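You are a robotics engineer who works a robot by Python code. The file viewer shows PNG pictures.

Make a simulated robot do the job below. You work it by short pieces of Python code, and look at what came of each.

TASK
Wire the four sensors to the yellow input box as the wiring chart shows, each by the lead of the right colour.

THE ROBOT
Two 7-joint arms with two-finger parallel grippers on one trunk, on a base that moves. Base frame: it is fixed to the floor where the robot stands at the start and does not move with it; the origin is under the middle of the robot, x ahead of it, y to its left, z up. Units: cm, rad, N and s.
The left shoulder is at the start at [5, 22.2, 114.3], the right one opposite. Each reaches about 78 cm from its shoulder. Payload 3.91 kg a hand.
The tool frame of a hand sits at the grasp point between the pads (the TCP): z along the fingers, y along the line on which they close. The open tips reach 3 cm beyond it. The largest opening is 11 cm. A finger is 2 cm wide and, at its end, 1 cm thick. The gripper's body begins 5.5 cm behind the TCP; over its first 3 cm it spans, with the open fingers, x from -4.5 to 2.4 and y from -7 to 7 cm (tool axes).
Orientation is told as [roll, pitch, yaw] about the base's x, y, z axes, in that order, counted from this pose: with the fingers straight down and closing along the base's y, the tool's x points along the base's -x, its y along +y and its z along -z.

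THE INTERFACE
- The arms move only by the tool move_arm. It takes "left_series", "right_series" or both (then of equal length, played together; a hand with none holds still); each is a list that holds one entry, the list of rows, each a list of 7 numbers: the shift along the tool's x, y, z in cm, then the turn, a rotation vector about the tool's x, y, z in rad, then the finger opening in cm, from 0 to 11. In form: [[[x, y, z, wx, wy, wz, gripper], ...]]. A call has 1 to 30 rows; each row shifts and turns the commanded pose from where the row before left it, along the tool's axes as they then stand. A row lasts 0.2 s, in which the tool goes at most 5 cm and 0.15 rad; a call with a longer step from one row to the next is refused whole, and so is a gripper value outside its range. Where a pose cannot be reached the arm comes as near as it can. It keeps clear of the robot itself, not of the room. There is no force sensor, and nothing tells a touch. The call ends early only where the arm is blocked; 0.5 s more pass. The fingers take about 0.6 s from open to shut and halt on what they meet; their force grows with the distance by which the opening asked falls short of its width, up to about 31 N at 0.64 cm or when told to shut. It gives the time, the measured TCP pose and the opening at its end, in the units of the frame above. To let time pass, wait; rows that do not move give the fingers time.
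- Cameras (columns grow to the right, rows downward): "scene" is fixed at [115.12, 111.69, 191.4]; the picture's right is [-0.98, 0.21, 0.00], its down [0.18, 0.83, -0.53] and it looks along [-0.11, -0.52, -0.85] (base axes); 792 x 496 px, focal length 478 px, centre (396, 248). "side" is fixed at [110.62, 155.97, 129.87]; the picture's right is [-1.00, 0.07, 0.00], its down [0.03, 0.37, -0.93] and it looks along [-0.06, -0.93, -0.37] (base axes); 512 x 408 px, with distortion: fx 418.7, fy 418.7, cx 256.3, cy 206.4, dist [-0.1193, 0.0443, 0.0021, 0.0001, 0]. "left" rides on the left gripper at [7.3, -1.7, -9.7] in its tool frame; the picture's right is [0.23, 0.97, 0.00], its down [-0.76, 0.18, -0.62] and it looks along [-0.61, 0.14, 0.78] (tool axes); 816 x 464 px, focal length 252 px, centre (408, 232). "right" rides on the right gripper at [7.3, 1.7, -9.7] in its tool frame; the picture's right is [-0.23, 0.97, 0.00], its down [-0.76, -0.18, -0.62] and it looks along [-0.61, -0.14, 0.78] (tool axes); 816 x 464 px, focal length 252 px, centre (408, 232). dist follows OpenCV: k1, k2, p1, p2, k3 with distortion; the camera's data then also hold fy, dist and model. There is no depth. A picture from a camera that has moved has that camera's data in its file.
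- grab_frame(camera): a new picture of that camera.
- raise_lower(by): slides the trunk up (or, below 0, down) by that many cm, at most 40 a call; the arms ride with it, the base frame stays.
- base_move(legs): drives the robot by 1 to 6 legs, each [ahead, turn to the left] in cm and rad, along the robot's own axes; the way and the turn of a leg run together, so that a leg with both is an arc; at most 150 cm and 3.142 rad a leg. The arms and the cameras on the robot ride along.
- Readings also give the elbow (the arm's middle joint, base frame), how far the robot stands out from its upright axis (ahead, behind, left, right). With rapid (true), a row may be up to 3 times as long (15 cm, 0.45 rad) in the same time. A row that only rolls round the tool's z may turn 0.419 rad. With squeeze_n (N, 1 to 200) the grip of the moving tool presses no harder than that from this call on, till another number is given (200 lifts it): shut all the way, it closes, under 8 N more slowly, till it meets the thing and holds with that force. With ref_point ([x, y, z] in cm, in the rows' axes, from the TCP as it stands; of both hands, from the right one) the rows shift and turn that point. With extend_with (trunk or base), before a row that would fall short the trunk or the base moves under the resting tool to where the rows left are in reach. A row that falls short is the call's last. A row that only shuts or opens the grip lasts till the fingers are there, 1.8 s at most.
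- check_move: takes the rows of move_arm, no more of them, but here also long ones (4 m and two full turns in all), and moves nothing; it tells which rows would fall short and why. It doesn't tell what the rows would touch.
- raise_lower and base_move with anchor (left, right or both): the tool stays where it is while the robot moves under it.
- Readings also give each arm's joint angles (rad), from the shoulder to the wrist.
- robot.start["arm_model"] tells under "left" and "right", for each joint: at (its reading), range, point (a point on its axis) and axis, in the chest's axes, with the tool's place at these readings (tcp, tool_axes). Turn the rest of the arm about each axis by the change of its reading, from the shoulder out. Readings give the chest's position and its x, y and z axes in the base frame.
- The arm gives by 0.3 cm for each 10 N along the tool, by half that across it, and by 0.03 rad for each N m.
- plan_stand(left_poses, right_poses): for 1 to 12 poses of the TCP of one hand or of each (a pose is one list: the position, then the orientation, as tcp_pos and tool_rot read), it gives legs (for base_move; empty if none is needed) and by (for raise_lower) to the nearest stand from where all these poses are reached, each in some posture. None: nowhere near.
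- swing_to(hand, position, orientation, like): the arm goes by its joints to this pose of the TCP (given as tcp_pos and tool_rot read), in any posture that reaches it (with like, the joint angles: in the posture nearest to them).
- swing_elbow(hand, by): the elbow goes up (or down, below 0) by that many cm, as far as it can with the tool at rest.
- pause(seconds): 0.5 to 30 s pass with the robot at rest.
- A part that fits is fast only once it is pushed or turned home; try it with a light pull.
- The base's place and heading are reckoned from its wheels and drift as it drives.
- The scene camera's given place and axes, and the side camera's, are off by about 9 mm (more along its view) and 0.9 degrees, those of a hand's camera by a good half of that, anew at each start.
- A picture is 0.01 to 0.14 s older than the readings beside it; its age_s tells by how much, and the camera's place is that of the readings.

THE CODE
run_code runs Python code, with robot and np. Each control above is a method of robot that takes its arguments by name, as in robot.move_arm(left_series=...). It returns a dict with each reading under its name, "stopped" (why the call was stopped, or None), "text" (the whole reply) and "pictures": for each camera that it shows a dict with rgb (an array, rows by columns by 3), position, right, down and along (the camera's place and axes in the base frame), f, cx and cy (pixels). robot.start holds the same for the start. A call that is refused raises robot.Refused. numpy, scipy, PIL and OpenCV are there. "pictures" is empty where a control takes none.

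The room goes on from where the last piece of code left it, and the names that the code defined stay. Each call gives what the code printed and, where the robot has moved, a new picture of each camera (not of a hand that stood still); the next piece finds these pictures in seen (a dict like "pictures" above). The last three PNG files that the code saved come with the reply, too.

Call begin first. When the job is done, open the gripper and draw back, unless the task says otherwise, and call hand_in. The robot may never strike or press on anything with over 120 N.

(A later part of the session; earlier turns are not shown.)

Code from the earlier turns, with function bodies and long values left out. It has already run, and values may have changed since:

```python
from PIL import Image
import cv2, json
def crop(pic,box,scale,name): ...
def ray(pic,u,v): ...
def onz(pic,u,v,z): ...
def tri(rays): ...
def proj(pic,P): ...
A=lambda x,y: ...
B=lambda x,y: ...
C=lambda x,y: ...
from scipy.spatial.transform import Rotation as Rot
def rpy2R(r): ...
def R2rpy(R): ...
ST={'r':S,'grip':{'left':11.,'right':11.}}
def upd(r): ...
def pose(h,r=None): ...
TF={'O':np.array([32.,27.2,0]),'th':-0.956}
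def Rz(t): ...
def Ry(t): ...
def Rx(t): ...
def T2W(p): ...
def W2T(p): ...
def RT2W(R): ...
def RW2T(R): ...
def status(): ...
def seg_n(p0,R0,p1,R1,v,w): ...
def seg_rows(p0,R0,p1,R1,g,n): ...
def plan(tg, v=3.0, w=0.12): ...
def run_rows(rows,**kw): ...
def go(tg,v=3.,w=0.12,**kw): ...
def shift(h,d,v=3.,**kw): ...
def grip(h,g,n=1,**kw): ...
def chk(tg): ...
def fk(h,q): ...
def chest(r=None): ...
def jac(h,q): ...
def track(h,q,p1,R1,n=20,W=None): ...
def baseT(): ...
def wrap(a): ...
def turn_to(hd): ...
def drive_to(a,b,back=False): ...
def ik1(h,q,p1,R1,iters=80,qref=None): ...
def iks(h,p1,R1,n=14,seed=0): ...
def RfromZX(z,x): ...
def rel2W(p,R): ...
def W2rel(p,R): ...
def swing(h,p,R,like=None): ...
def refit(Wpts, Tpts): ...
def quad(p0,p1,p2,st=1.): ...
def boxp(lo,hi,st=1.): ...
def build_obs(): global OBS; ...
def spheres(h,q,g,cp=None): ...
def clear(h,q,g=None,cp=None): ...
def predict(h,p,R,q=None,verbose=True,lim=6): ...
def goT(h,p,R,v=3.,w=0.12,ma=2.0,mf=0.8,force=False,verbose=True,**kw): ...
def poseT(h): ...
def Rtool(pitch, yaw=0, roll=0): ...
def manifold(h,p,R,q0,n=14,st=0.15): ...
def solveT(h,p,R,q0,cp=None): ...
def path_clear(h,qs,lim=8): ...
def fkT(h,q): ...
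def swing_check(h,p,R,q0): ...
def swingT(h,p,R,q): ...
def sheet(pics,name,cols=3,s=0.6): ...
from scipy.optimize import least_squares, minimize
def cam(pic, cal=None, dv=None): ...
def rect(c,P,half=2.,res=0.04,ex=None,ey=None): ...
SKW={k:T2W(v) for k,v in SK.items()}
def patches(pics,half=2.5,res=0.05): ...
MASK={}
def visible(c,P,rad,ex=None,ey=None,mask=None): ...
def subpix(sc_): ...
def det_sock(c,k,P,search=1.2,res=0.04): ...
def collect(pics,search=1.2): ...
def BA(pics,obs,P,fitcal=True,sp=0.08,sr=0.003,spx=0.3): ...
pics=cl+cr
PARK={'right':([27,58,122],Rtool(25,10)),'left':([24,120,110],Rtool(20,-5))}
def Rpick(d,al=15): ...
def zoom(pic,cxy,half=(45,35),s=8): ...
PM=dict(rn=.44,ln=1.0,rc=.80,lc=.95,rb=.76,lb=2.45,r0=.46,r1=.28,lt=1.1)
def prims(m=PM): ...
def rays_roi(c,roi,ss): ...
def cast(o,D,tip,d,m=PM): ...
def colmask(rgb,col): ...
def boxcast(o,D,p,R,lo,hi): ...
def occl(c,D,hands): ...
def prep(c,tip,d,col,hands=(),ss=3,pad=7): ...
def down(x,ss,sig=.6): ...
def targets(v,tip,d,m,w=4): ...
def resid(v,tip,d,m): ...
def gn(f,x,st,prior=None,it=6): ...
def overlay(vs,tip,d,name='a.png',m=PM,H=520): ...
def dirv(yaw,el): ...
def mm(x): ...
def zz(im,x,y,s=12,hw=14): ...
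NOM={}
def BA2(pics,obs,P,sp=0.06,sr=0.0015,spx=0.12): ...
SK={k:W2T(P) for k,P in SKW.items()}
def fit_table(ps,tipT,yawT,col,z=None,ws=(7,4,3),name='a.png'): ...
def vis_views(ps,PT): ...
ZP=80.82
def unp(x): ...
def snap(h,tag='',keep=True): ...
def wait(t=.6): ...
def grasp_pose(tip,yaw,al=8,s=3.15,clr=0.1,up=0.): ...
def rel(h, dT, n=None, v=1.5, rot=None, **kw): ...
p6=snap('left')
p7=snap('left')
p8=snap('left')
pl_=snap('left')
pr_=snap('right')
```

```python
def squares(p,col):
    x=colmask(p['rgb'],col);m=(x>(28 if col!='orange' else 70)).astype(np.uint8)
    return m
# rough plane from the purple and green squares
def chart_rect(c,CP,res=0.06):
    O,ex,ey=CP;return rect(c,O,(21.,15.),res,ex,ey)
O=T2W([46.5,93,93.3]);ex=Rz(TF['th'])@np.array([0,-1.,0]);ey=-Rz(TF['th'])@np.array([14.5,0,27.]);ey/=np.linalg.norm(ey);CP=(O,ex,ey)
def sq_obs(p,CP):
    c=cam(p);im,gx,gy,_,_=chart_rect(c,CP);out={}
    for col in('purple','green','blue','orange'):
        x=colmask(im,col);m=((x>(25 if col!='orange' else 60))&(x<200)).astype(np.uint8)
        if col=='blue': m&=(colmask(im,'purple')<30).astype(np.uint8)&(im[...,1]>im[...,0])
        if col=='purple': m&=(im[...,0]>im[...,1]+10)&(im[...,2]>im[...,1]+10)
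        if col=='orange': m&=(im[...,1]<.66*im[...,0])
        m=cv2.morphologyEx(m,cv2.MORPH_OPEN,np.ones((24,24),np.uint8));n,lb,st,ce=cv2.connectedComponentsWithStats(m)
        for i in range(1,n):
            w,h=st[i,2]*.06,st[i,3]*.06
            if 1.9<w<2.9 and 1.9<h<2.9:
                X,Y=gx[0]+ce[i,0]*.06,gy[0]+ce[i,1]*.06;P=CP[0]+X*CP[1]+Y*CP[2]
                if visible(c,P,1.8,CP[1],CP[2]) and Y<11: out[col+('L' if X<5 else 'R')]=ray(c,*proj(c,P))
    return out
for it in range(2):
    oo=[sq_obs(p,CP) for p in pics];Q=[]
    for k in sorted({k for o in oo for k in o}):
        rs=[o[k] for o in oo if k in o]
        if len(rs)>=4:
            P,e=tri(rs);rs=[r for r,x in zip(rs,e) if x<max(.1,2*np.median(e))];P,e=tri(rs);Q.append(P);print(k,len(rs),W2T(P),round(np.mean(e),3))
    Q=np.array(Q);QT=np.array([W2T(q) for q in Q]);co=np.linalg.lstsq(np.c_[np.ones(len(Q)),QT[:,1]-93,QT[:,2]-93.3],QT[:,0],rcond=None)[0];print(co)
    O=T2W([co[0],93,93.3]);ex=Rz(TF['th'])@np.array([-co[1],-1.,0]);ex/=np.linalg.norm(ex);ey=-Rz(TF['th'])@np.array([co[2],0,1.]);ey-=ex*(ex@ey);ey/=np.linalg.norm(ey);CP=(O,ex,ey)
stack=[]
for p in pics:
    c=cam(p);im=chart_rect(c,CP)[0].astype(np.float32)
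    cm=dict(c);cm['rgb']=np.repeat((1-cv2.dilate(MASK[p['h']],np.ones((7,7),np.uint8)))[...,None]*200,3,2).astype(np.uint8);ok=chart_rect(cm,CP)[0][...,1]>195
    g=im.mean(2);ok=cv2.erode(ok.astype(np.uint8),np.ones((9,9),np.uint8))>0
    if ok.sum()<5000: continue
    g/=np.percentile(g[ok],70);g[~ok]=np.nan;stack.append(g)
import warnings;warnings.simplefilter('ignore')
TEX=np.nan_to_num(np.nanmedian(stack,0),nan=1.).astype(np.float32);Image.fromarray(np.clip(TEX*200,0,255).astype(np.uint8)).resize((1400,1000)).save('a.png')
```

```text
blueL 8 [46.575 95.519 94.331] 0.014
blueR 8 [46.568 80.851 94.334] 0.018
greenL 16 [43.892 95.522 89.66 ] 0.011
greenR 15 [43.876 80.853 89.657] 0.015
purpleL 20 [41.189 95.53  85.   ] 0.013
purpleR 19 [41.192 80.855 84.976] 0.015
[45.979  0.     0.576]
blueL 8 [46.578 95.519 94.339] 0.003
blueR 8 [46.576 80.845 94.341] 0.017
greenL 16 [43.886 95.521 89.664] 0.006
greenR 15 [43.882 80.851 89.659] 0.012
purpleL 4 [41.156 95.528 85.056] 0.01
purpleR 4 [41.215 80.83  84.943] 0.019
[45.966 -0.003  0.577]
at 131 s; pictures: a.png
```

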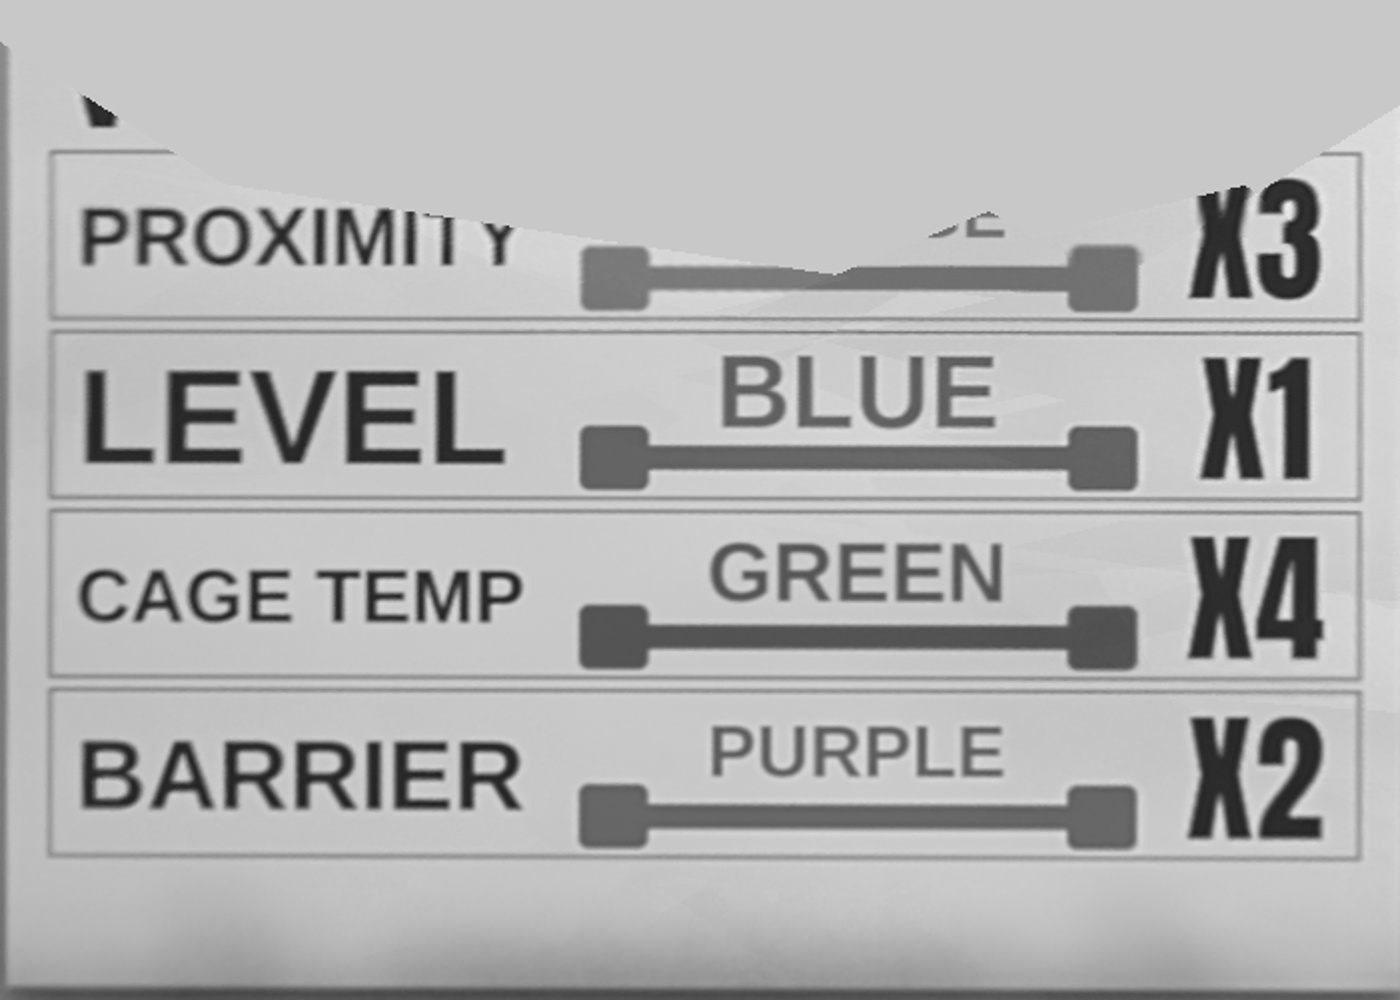

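```python
def CPw():
    ey=-Rz(TF['th'])@np.array([.576,0,1.]);return T2W([45.979,93,93.3]),Rz(TF['th'])@np.array([0,-1.,0]),ey/np.linalg.norm(ey)
stack=[]
for p in pics:
    c=cam(p);im=chart_rect(c,CPw())[0].astype(np.float32)
    cm=dict(c);cm['rgb']=np.repeat((1-cv2.dilate(MASK[p['h']],np.ones((7,7),np.uint8)))[...,None]*200,3,2).astype(np.uint8);ok=chart_rect(cm,CPw())[0][...,1]>195
    g=im.mean(2);ok=cv2.erode(ok.astype(np.uint8),np.ones((9,9),np.uint8))>0
    if ok.sum()<5000: continue
    g/=np.percentile(g[ok],70);g[~ok]=np.nan;stack.append(g)
TEX=np.nan_to_num(np.nanmedian(stack,0),nan=1.).astype(np.float32)
PATCH=[(x//2,y//2) for y,xs in[(418,(120,190,270,360,440,490,1230,1290)),(392,(750,820,890,970)),(458,(615,1103)),(597,(110,190,260,340,420,490,1230,1295)),(572,(745,820,890,970)),(637,(615,1103)),(775,(115,190,260,340,420,490,1230,1295)),(752,(745,820,890,970)),(817,(615,1103))] for x in xs]
USED=set()
def chart_obs(c,search=12):
    CP=CPw();im,gx,gy,_,_=rect(c,CP[0],(24.,18.),0.06,CP[1],CP[2]);g=im.astype(np.float32).mean(2);out=[];n=22
    for x,y in PATCH:
        T=TEX[y-n:y+n+1,x-n:x+n+1];I=g[y+50-n-search:y+50+n+search+1,x+50-n-search:x+50+n+search+1]
        s=cv2.matchTemplate(I,T,cv2.TM_CCOEFF_NORMED);i,j,v=subpix(s)
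        if v>0.9:
            P=CP[0]+(x*.06-21)*CP[1]+(y*.06-15)*CP[2];Q=P+(i-search)*.06*CP[1]+(j-search)*.06*CP[2]
            out.append((P,proj(c,Q),.25))
    return out
def pnp(p,sp=.15,sr=.004,search=12,verbose=True):
    p['dv']=np.zeros(6)
    for it in range(2):
        c=cam(p);ob=chart_obs(c,search if it==0 else 6);nc=len(ob)
        for k in SK:
            if k in USED: continue
            P=T2W(SK[k])
            if not visible(c,P,.9,mask=MASK['left']*0): continue
            Q,v=det_sock(c,k,P,search*.06 if it==0 else .4)
            if v>(0.8 if k in('prox','barrier') else 0.93): ob.append((P,proj(c,Q),.12))
        if len(ob)<3: print('pnp: few points',len(ob));return None
        P=np.array([o[0] for o in ob]);U=np.array([o[1] for o in ob]);Sg=np.array([o[2] for o in ob])[:,None]
        s=least_squares(lambda x:np.r_[((proj(cam(p,None,x),P)-U)/Sg).ravel(),x/np.array([sp]*3+[sr]*3)],p['dv'],loss='soft_l1',x_scale=[.1]*3+[.003]*3)
        p['dv']=s.x
    e=np.linalg.norm(proj(cam(p),P)-U,axis=1)
    if verbose: print(p['h'],'pnp',nc,len(ob)-nc,'med px',round(np.median(e),2),'sock px',e[nc:],'dvT',Rz(-TF['th'])@s.x[:3],s.x[3:])
    return s.x
def tool_from_cam(p):
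    c=cam(p);n=cam(NOM[p['h']]);M=np.stack([c['right'],c['down'],c['along']],1);Mn=np.stack([n['right'],n['down'],n['along']],1)
    R=M@Mn.T;return c['position']-R@n['position'],R
def d_tool(al,be): return np.array([-np.cos(al)*np.cos(be),np.sin(be),np.sin(al)*np.cos(be)])
def fit_held(h,ps,col,x0=None,ws=(5,3,3),name='a.png',nose=True):
    # x: grip-centre (tool x,y,z), tilt, side tilt ; ps[0] is the holding hand's picture
    pt,Rt=tool_from_cam(ps[0]);x=np.array([0,0,2.3,np.radians(8),0.] if x0 is None else x0,float);xp=x.copy();xp[1]=0;xp[4]=0
    def un(x):
        d=Rt@d_tool(x[3],x[4]);return pt+Rt@x[:3]+3.15*d,d
    cs=[]
    for p in ps:
        c=cam(p);c['tcp']=dict(c['tcp']);c['tcp'][h]=(pt,Rt);cs.append(c)
    for w in ws:
        vs=[prep(c,*un(x),col,hands=('left','right')) for c in cs]
        for v in vs: v['nose']=nose;targets(v,*un(x),PM,w)
        x,e=gn(lambda x:np.concatenate([resid(v,*un(x),PM) for v in vs]),x,[.04]*3+[.012]*2,(xp,np.array([.5,.03,.3,.1,.01])))
    tip,d=un(x);overlay(vs,tip,d,name)
    print('held',x,'e',round(e,3),'tipT',W2T(tip),'dT',Rz(-TF['th'])@d,'tcpT',W2T(pt))
    return x,W2T(tip),Rz(-TF['th'])@d
pnp(pl_);pnp(pr_)
xh,tipT,dT=fit_held('left',[pl_,pr_],'blue');print(tipT-SK['X1'])
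fit_held('left',[pl_],'blue',name='b.png')
```

```text
left pnp 31 6 med px 0.05 sock px [0.033 0.029 0.02  0.055 0.146 0.064] dvT [-0.003  0.077  0.068] [-0.001  0.    -0.001]
right pnp 32 2 med px 0.04 sock px [0.015 0.023] dvT [-0.005 -0.006 -0.036] [-0.  0.  0.]
held [ 0.065 -0.004  2.224  0.12  -0.015] e 0.156 tipT [32.427 99.117 85.84 ] dT [-0.022  0.015 -1.   ] tcpT [30.285 99.067 89.24 ]
[ 0.028 -0.053  1.39 ]
held [-0.053  0.027  2.461  0.078 -0.022] e 0.161 tipT [32.512 99.109 85.697] dT [-0.064  0.023 -0.998] tcpT [30.285 99.067 89.24 ]
at 131 s; pictures: a.png, b.png
```

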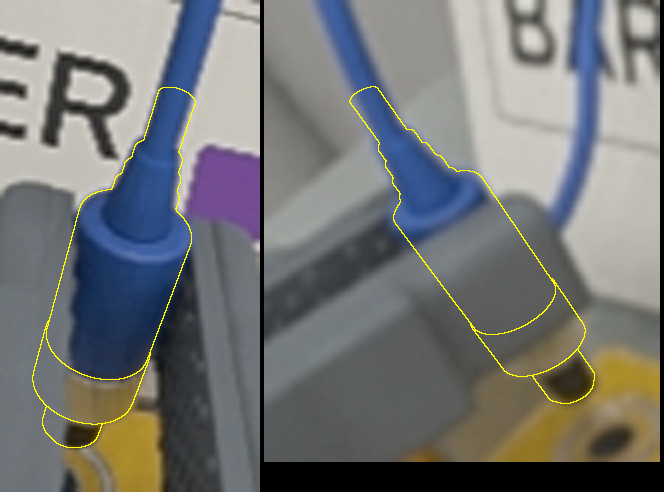

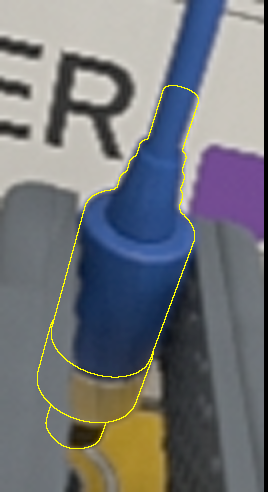

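```python
HELD={'left':xh,'right':None}
def meas(h,col,k,both=True,name='a.png',nose=True):
    o='right' if h=='left' else 'left';ps=[snap(h,keep=False)]
    if both: ps.append(snap(o,keep=False))
    for p in ps: pnp(p,verbose=False)
    x,tip,d=fit_held(h,ps,col,HELD[h],ws=(4,3),name=name,nose=nose);HELD[h]=x
    print('   -> offset from',k,tip-SK[k],'read tcp',poseT(h)[0],'g',ST['r'][h+'_grip_width']);ST['last']=ps
    return tip-SK[k],d
rel('left',[-0.03,0.05,-1.1],v=.5)
off,d=meas('left','blue','X1')
```

```text
held [ 0.045  0.003  2.227  0.091 -0.012] e 0.221 tipT [32.288 99.194 84.61 ] dT [-0.051  0.013 -0.999] tcpT [30.237 99.16  88.025]
   -> offset from X1 [-0.111  0.025  0.16 ] read tcp [30.096 99.156 87.93 ] g 1.46
at 132 s; pictures: scene, left, side, a.png
```

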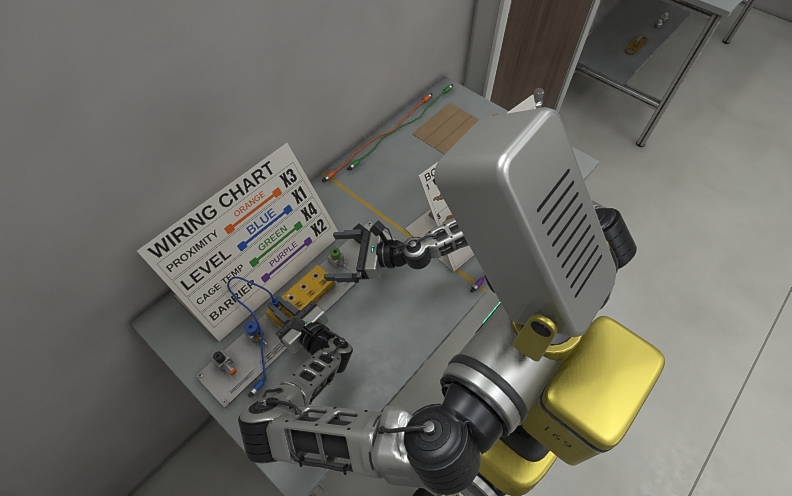

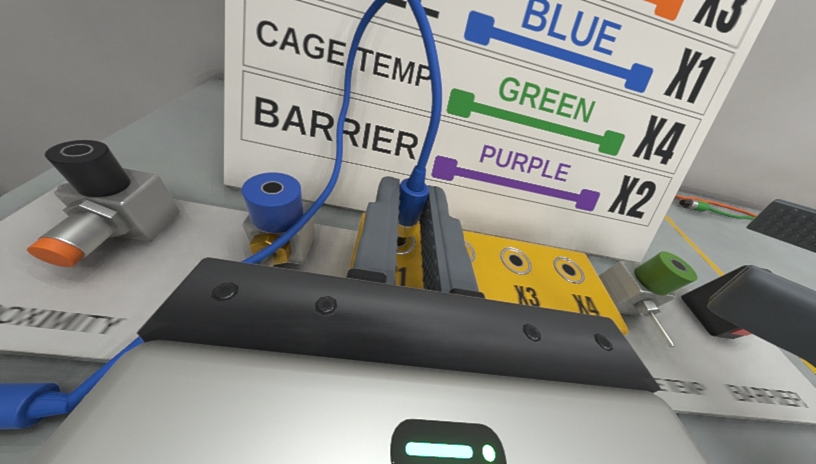

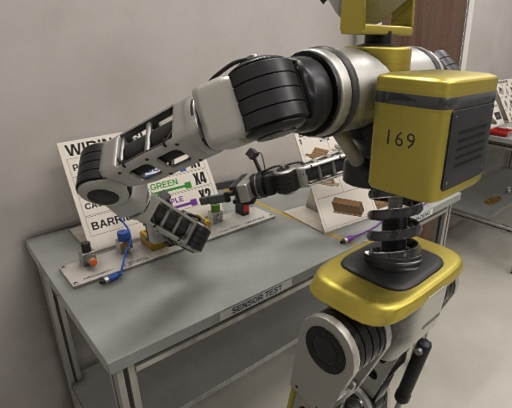

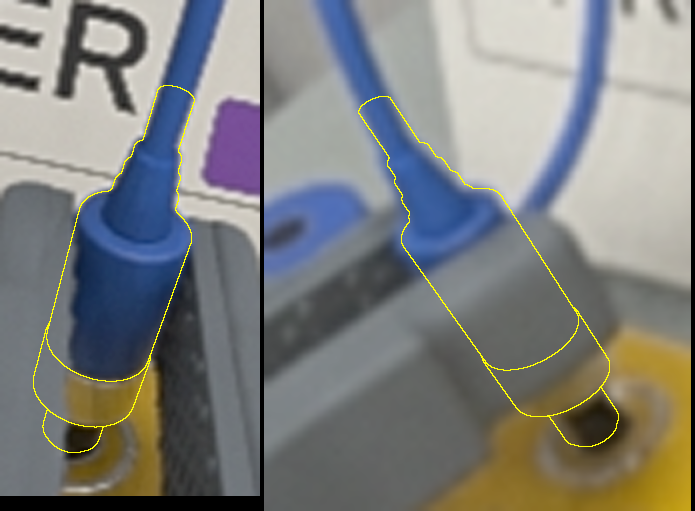

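```python
HELD['left']=xh;REF={'left':pl_}
def slip(h,p,col):
    a=colmask(REF[h]['rgb'],col)[160:240,385:435];b=colmask(p['rgb'],col)[160:240,385:435]
    def ce(x):
        m=x>max(14,np.percentile(x,85)*.45);n,lb,st,c=cv2.connectedComponentsWithStats(m.astype(np.uint8));i=1+st[1:,4].argmax();m=lb==i
        ys=np.where(m.sum(1)>8)[0];return np.array([c[i,0],c[i,1],ys.min(),ys.max()])
    return ce(b)-ce(a)
def where(h,k,col=None):
    p=snap(h,keep=False);pnp(p,verbose=False);pt,Rt=tool_from_cam(p);x=HELD[h];d=Rt@d_tool(x[3],x[4]);tip=W2T(pt+Rt@x[:3]+3.15*d);dT=Rz(-TF['th'])@d
    print('  off',tip-SK[k],'tilt',dT[:2],'readz',round(poseT(h)[0][2],2),'g',ST['r'][h+'_grip_width'],'slip px',slip(h,p,col) if col else '');ST['own']=p
    return tip-SK[k],dT
off,d=where('left','X1','blue');cmd=off[2]
for i in range(4):
    rel('left',[0,0,-.3],n=2);cmd-=.3;print('cmd',round(cmd,2),end='');off,d=where('left','X1','blue')
    if off[2]-cmd>.3: break
pr_=snap('right');crop(pr_,(250,130,370,230),9,'a.png');crop(ST['own'],(360,160,460,280),8,'b.png')
```

```text
off [-0.018  0.041  0.176] tilt [-0.021  0.016] readz 87.93 g 1.46 slip px [-1.296  0.343  0.    -1.   ]
cmd -0.12  off [-0.041  0.063 -0.052] tilt [-0.018  0.017] readz 87.65 g 1.46 slip px [-1.071 -0.189  0.    -4.   ]
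cmd -0.42  off [-0.038  0.059 -0.287] tilt [-0.014  0.017] readz 87.54 g 1.46 slip px [-0.853 -0.877  0.    -5.   ]
cmd -0.72  off [-0.034  0.06  -0.511] tilt [-0.013  0.014] readz 87.19 g 1.46 slip px [-0.574 -1.662  0.    -6.   ]
cmd -1.02  off [-0.032  0.059 -0.597] tilt [-0.009  0.015] readz 87.13 g 1.46 slip px [-0.51  -1.815  0.    -6.   ]
at 135 s; pictures: scene, left, side, a.png, b.png
```

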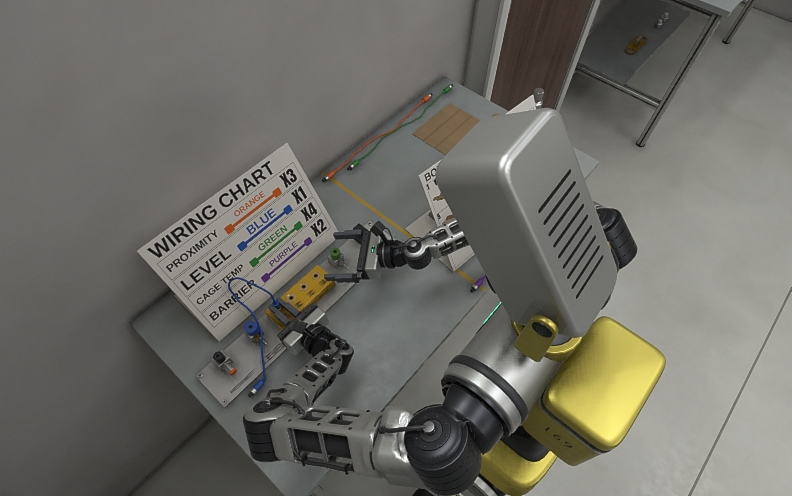

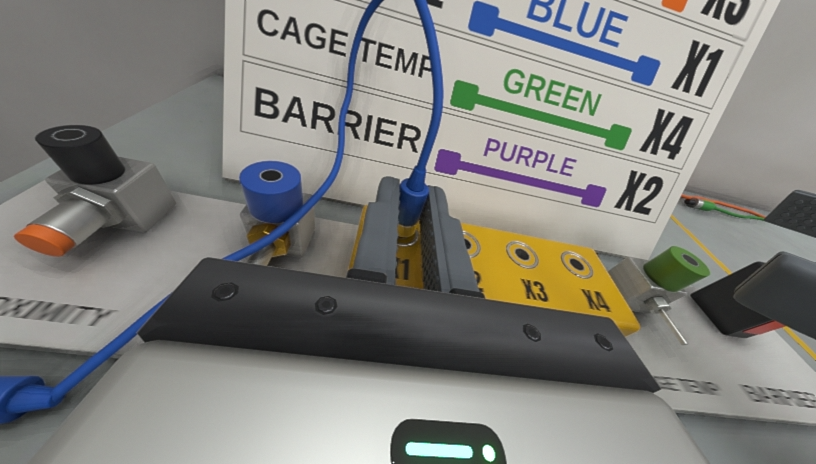

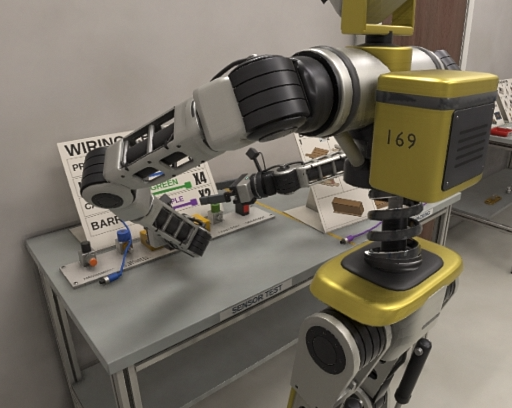

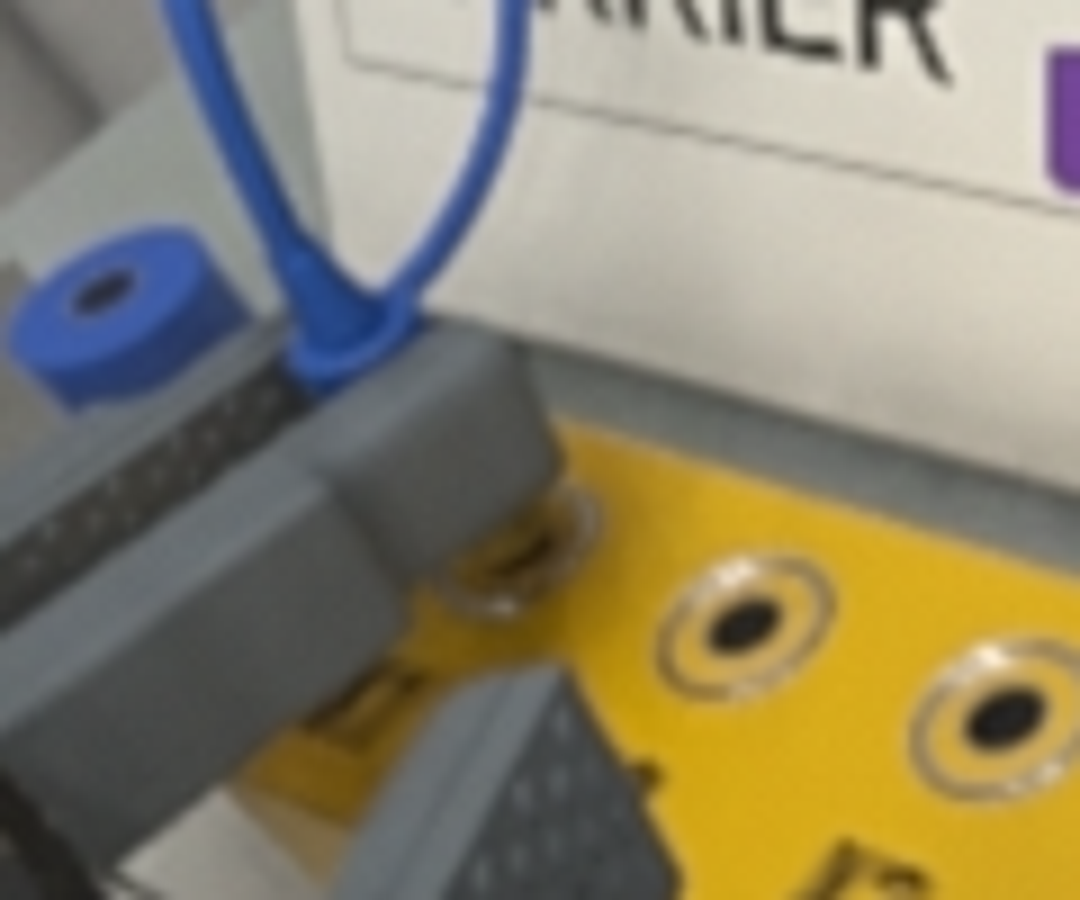

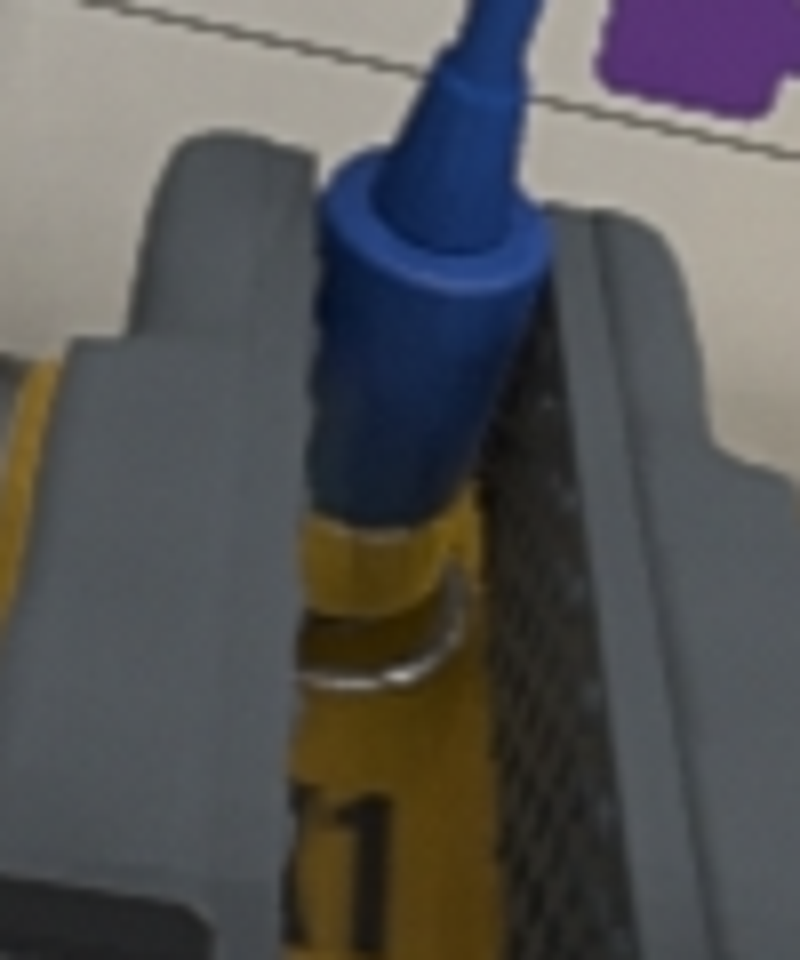

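```python
def slip(h,p,col):
    sl=(slice(165,205),slice(395,432)) if h=='left' else (slice(168,208),slice(384,421))
    a=colmask(REF[h]['rgb'],col);b=colmask(p['rgb'],col)
    T=a[sl];I=b[sl[0].start-10:sl[0].stop+10,sl[1].start-10:sl[1].stop+10]
    i,j,v=subpix(cv2.matchTemplate(I,T,cv2.TM_CCOEFF_NORMED));return np.array([i-10,j-10])
for i in range(4):
    rel('left',[0,0,-.2],n=2);cmd-=.2;print('cmd',round(cmd,2),end='');off,d=where('left','X1','blue')
    if off[2]<-.9 or off[2]-cmd>1.0: break
pr_=snap('right');crop(pr_,(250,130,370,230),9,'a.png');crop(ST['own'],(360,160,460,280),8,'b.png')
```

```text
cmd -1.22  off [-0.032  0.059 -0.919] tilt [-0.008  0.013] readz 86.9 g 1.46 slip px [-0.008 -0.036]
at 136 s; pictures: scene, left, side, a.png, b.png
```

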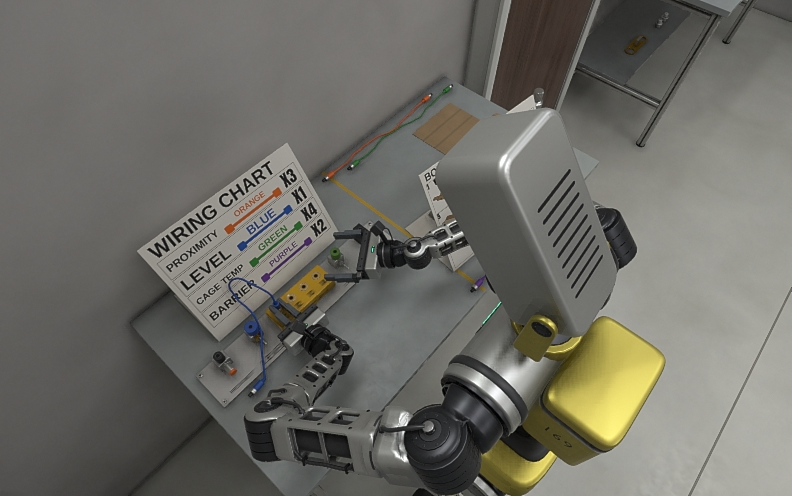

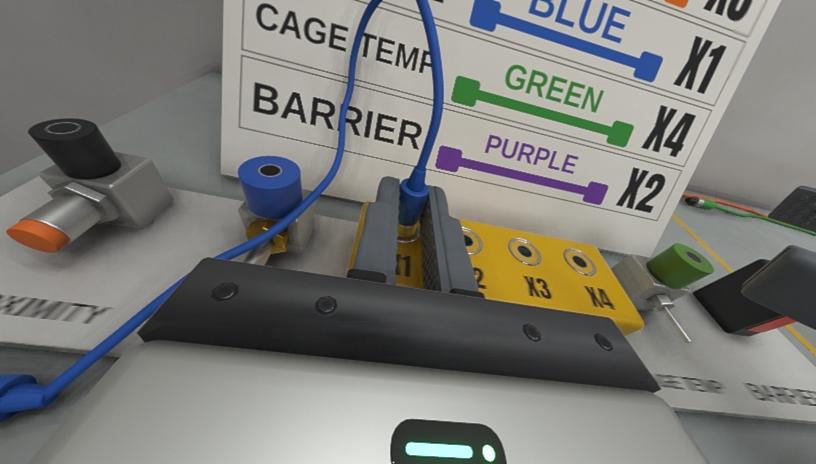

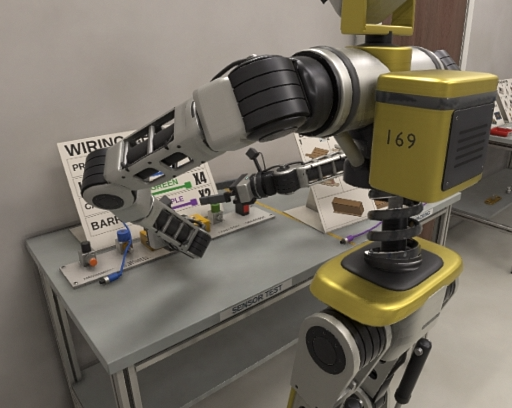

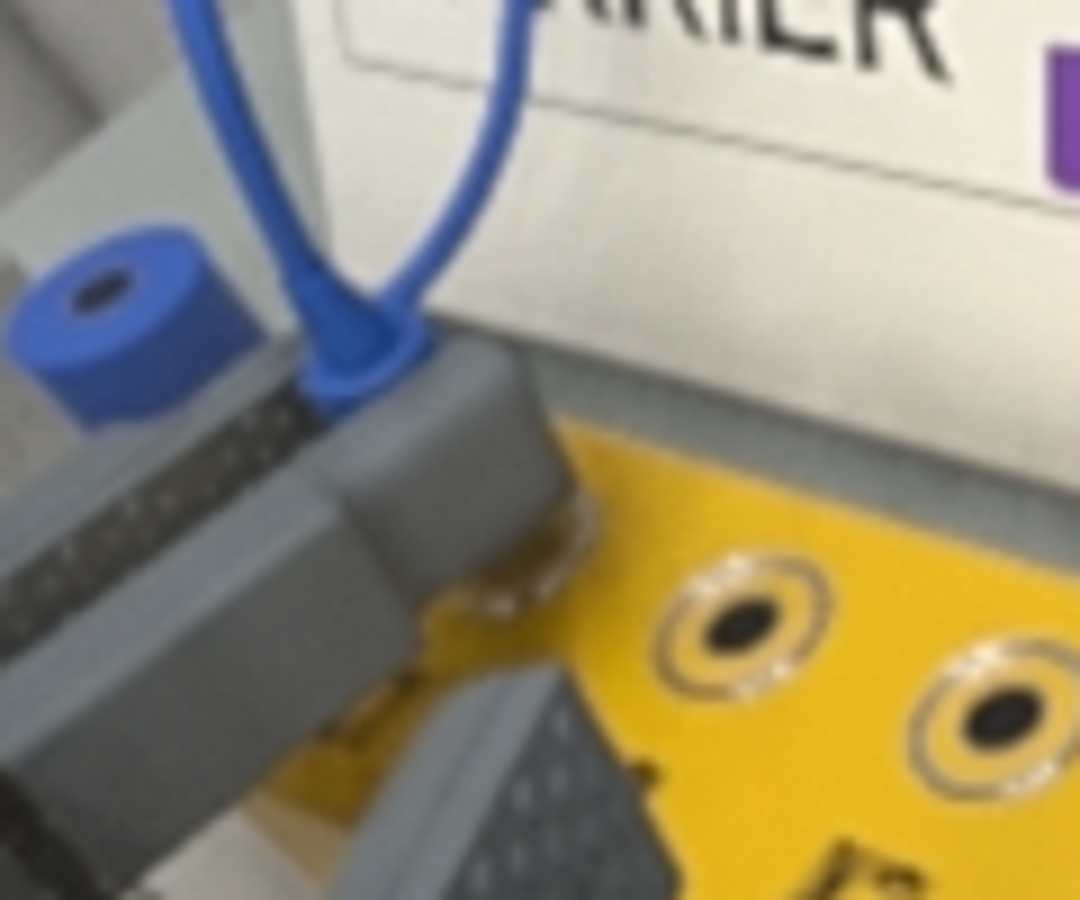

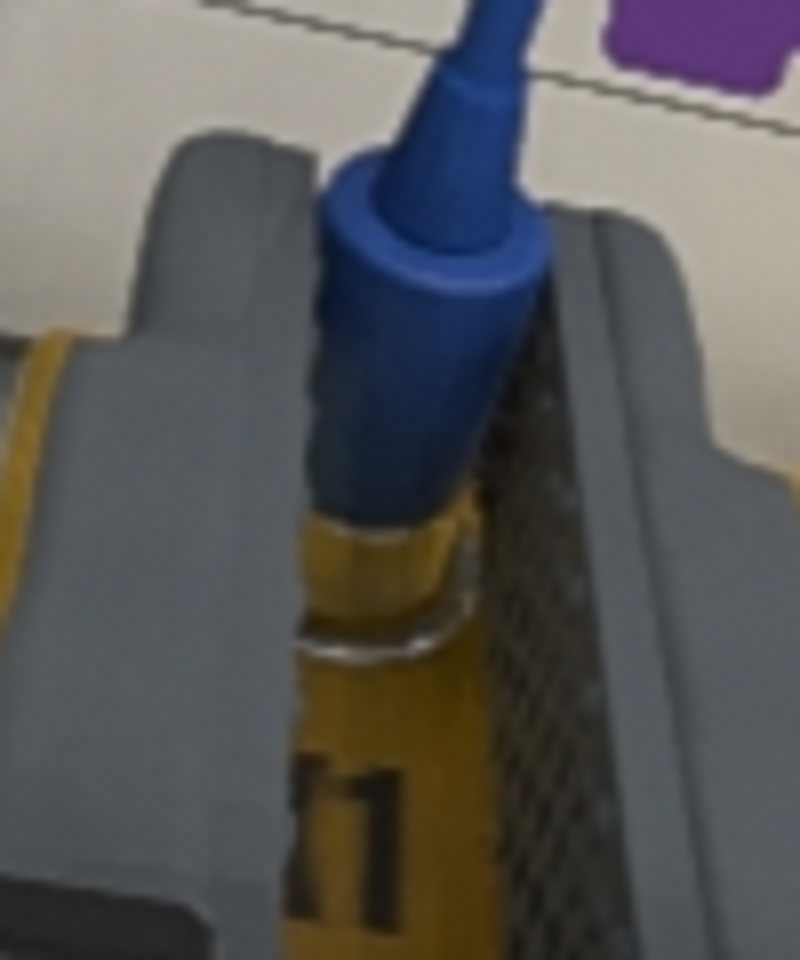

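```python
for dz in(-.2,-.2,.4,.3,.2):
    rel('left',[0,0,dz],n=2);cmd+=dz;print('cmd',round(cmd,2),end='');off,d=where('left','X1','blue')
```

```text
cmd -1.42  off [-0.033  0.059 -0.936] tilt [-0.008  0.013] readz 86.88 g 1.46 slip px [-0.013 -0.048]
cmd -1.62  off [-0.029  0.059 -1.054] tilt [-0.003  0.014] readz 86.75 g 1.46 slip px [-0.008 -0.078]
cmd -1.22  off [-0.036  0.057 -1.055] tilt [-0.011  0.014] readz 86.76 g 1.46 slip px [ 0.    -0.077]
cmd -0.92  off [-0.039  0.057 -1.054] tilt [-0.017  0.014] readz 86.78 g 1.46 slip px [-0.   -0.05]
cmd -0.72  off [-0.041  0.058 -1.051] tilt [-0.023  0.013] readz 86.79 g 1.46 slip px [ 0.031 -0.001]
at 139 s; pictures: scene, side
```

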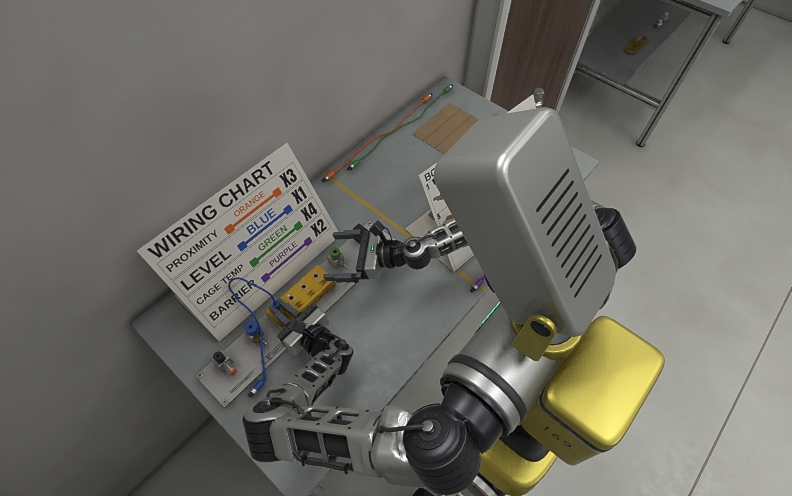

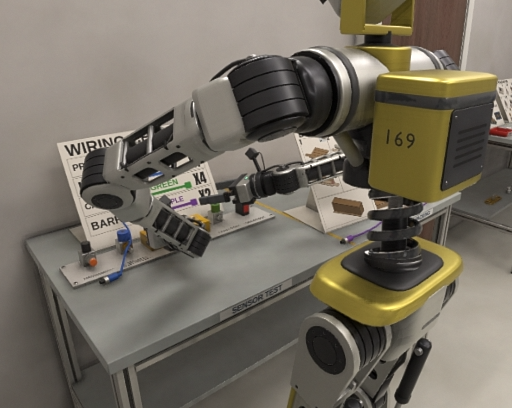

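```python
for dz in(-.8,-.25,-.25,.85):
    rel('left',[0,0,dz],n=3);cmd+=dz;print('cmd',round(cmd,2),end='');off,d=where('left','X1','blue')
```

```text
cmd -1.52  off [-0.031  0.055 -1.056] tilt [-0.007  0.013] readz 86.75 g 1.46 slip px [ 0.024 -0.058]
cmd -1.77  off [-0.028  0.054 -1.057] tilt [-0.005  0.013] readz 86.75 g 1.46 slip px [ 0.039 -0.052]
cmd -2.02  off [-0.012  0.049 -1.059] tilt [0.003 0.012] readz 86.73 g 1.46 slip px [ 0.086 -0.116]
cmd -1.17  off [-0.018  0.048 -1.06 ] tilt [-0.011  0.012] readz 86.76 g 1.46 slip px [ 0.13 -0.09]
at 142 s; pictures: scene, side
```

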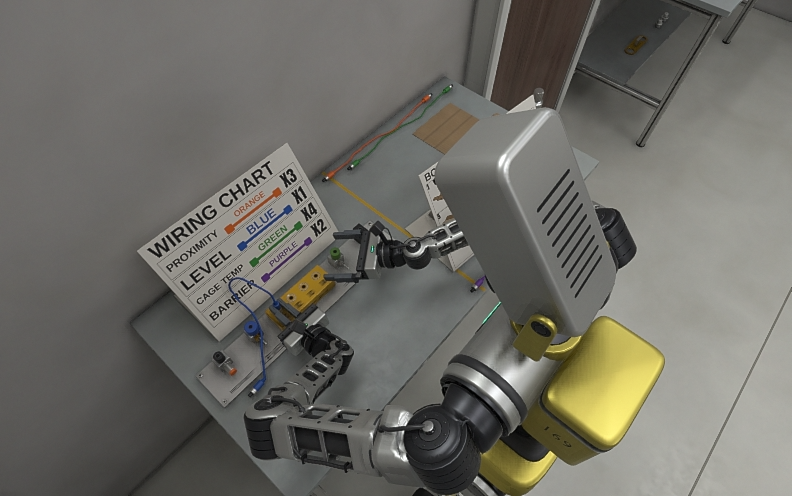

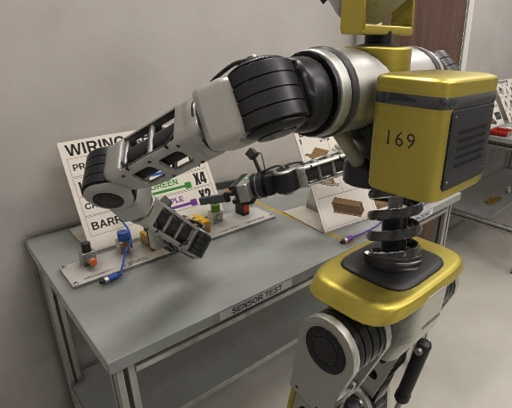

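```python
USED.add('X1')
grip('left',3.2)
rel('left',[-4,0,.6],v=1)
pa=snap('left');pb=snap('right')
crop(pb,(250,110,370,230),8,'a.png')
rel('left',[-3,0,6],v=2)
goT('right',[25,79,104],Rtool(20,30));goT('right',[25,76,120],Rtool(25,10));goT('right',*PARK['right'])
ST['grip']['left']=11
goT('left',[18,110,96],Rtool(45,-20));wait(.5);pc=snap('left');status()
```

```text
right pred q [ 1.111  0.734 -1.521  2.106 -0.012 -0.888 -1.802] err 0.0 {'sign/fore': 4.9, 'sensors/fing': 4.6}
right pred q [ 1.494  0.623 -1.302  2.204  0.543 -1.523 -1.834] err 0.0 {}
  off right [0.332 0.332 0.28 ] 0.005
right pred q [ 1.446  1.236 -1.163  2.197  0.857 -1.046 -2.209] err 0.0 {}
left pred q [ 1.963  1.288 -2.566  2.22   0.317 -0.528 -1.814] err 0.18 {}
left W [134.37  73.91  95.87] T [ 18.066 109.885  95.87 ] rpy [0.    0.787 1.869] g 11.01 elbowT [-11.602 133.764 122.74 ] q [ 1.656  1.358 -2.225  2.208  0.417 -0.557 -1.997]
right W [ 98.39  35.54 122.1 ] T [ 26.803  58.015 122.1  ] rpy [0.009 1.14  2.407] g 10.95 elbowT [ -7.102  33.139 122.56 ] q [ 1.45   1.239 -1.176  2.201  0.845 -1.037 -2.203]
base [86.96, 91.37, -0.907] T [-24.543  82.737] 0.013 chest z 123.21 out [55.0, 29.3, 57.7, 56.4] t 152.4
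at 152 s; pictures: scene, right, left, side, a.png
```

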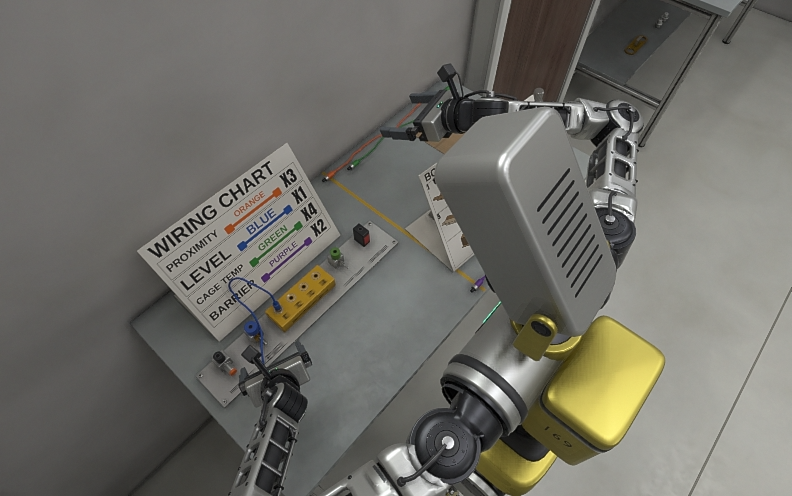

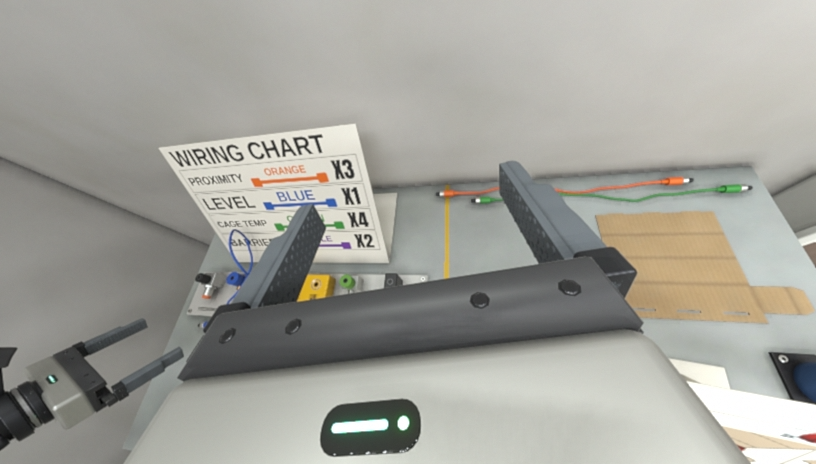

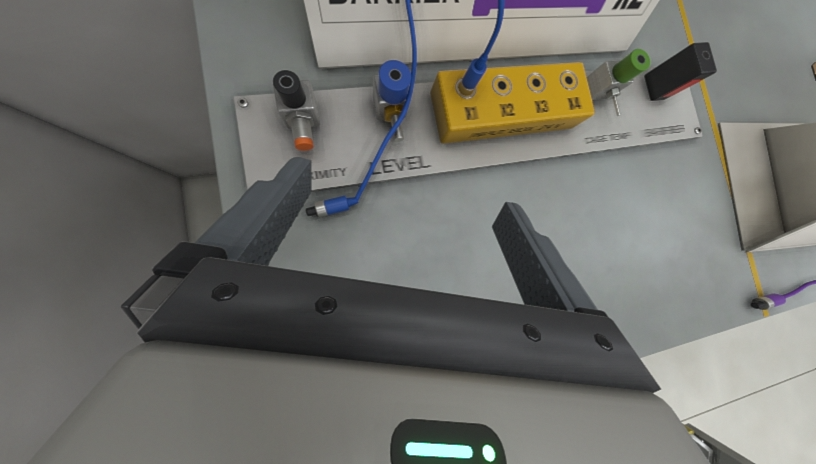

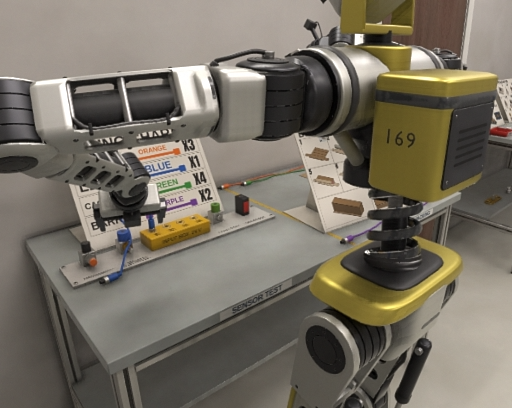

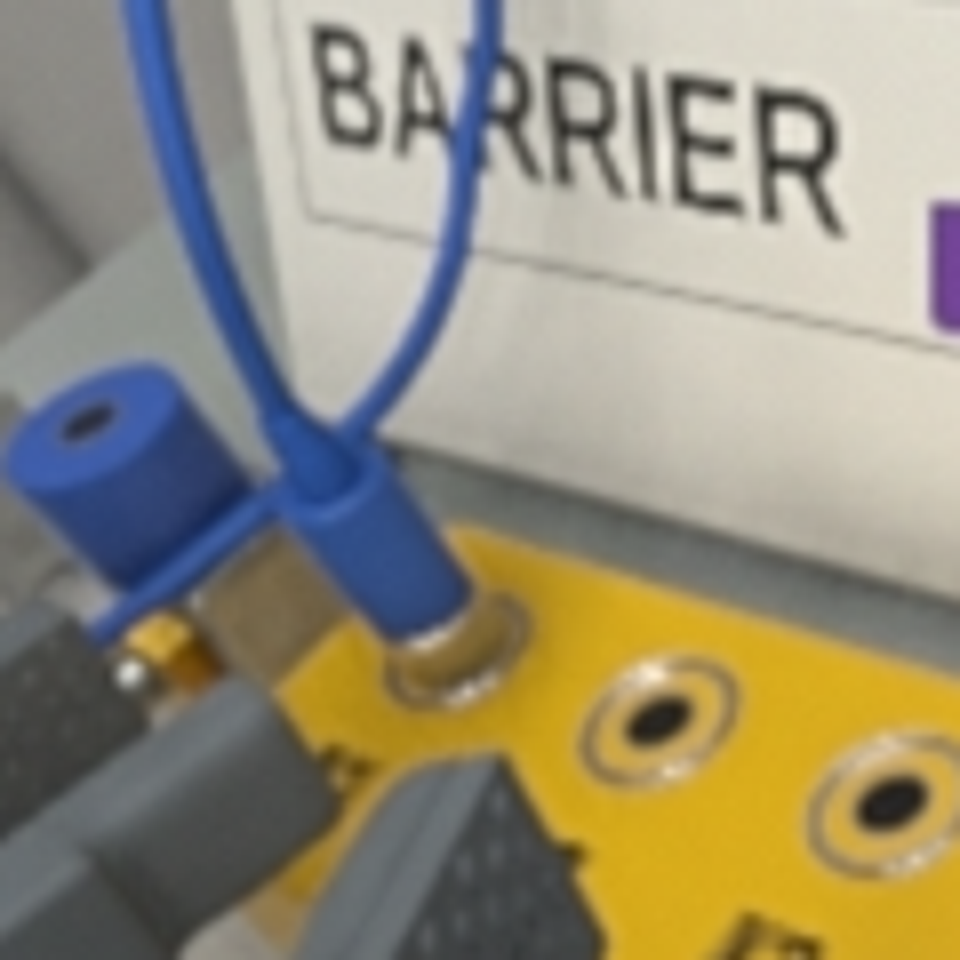

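```python
pnp(pc);c=cam(pc)
def guess(c,uv_tip,uv_rear):
    a=W2T(onz(c,*uv_tip,ZP));b=W2T(onz(c,*uv_rear,ZP));return a,np.arctan2(*(a-b)[1::-1])
t,y=guess(c,(306,212),(348,203))
tipB,yawB,_,e=fit_table([pc],t,y,'blue',z=ZP);print(tipB,yawB,e)
print('plate edge',W2T(onz(c,350,187,80.)),W2T(onz(c,350,185,80.8)))
p,R=grasp_pose(tipB,yawB);pr,Rr=W2rel(T2W(p),RT2W(R))
for q,pts,m in iks('left',pr,Rr): print(q,pts[3],m)
for k,q,el,m in manifold('left',pr,Rr,[1.2,0.9,-1.5,1.8,1.1,-1.4,-3.2],n=4): print('  ',q,'elbow',el+[0,0,123],round(m,2))
```

```text
left pnp 0 7 med px 0.03 sock px [0.015 0.013 0.025 0.023 0.028 0.044 0.035] dvT [ 0.042  0.074 -0.015] [-0.001  0.     0.   ]
[ 22.639 117.508  80.82 ] 1.671953758418395 0.12338763914272732
plate edge [ 24.933 112.747  80.   ] [ 24.925 112.697  80.8  ]
[ 1.1    0.799 -1.563  1.366 -1.949  1.279 -0.822] [ 24.778  42.156 -10.056] 0.7283146354950223
[ 0.613  0.626 -0.718  1.366  0.71  -1.62   2.078] [ 20.55   38.595 -19.487] 0.3870043177199318
[ 0.452 -0.03   0.248  1.366  2.862  1.775 -1.749] [ 19.745  21.803 -25.925] 0.0
   [ 0.631  0.641 -0.754  1.366  0.737 -1.606 -4.189] elbow [ 20.713  38.931 103.934] -1.19
   [ 0.736  0.713 -0.958  1.366  0.871 -1.525 -4.111] elbow [ 21.682  40.454 106.298] -1.11
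   [ 0.859  0.763 -1.171  1.366  0.994 -1.439 -4.047] elbow [ 22.744  41.466 108.702] -1.05
   [ 0.992  0.792 -1.39   1.366  1.107 -1.351 -3.996] elbow [ 23.864  42.018 111.088] -0.99
   [ 1.266  0.784 -1.83   1.366  1.325 -1.163 -3.923] elbow [ 26.245  41.873 115.781] -0.92
   [ 1.396  0.748 -2.048  1.366  1.44  -1.061 -3.901] elbow [ 27.513  41.163 118.098] -0.9
   [ 1.513  0.69  -2.258  1.366  1.566 -0.953 -3.893] elbow [ 28.824  39.973 120.361] -0.89
   [ 1.611  0.612 -2.457  1.366  1.708 -0.839 -3.902] elbow [ 30.131  38.279 122.472] -0.9
at 152 s; pictures: a.png
```

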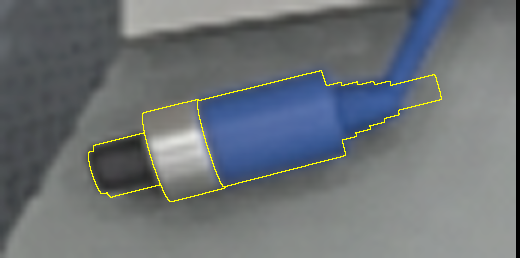

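```python
goT('left',[20,114,104],Rtool(25,-15))
qA=[1.2,0.9,-1.5,2.0,-2.0,1.4,-0.6]
q=swing_check('left',[10,117,95],Rpick([0,1],8),qA)
print(ST['r']['left_joint angles'])
```

```text
left pred q [ 1.67   1.589 -2.124  2.263 -0.003 -0.434 -1.694] err 0.0 {}
  off left [0.044 0.316 0.24 ] 0.007
left q [ 1.205  1.324 -1.509  2.123 -1.9    1.472 -0.743] e 0.0 elbow [-10.75  133.448 120.026] {}
  tcp path [[20.0, 114.0, 104.0], [19.0, 108.0, 107.0], [16.0, 103.0, 106.0], [12.0, 102.0, 103.0], [9.0, 104.0, 99.0], [9.0, 110.0, 95.0], [10.0, 117.0, 95.0]]
[1.653, 1.6, -2.096, 2.264, 0.044, -0.424, -1.738]
at 154 s; pictures: scene, left, side
```

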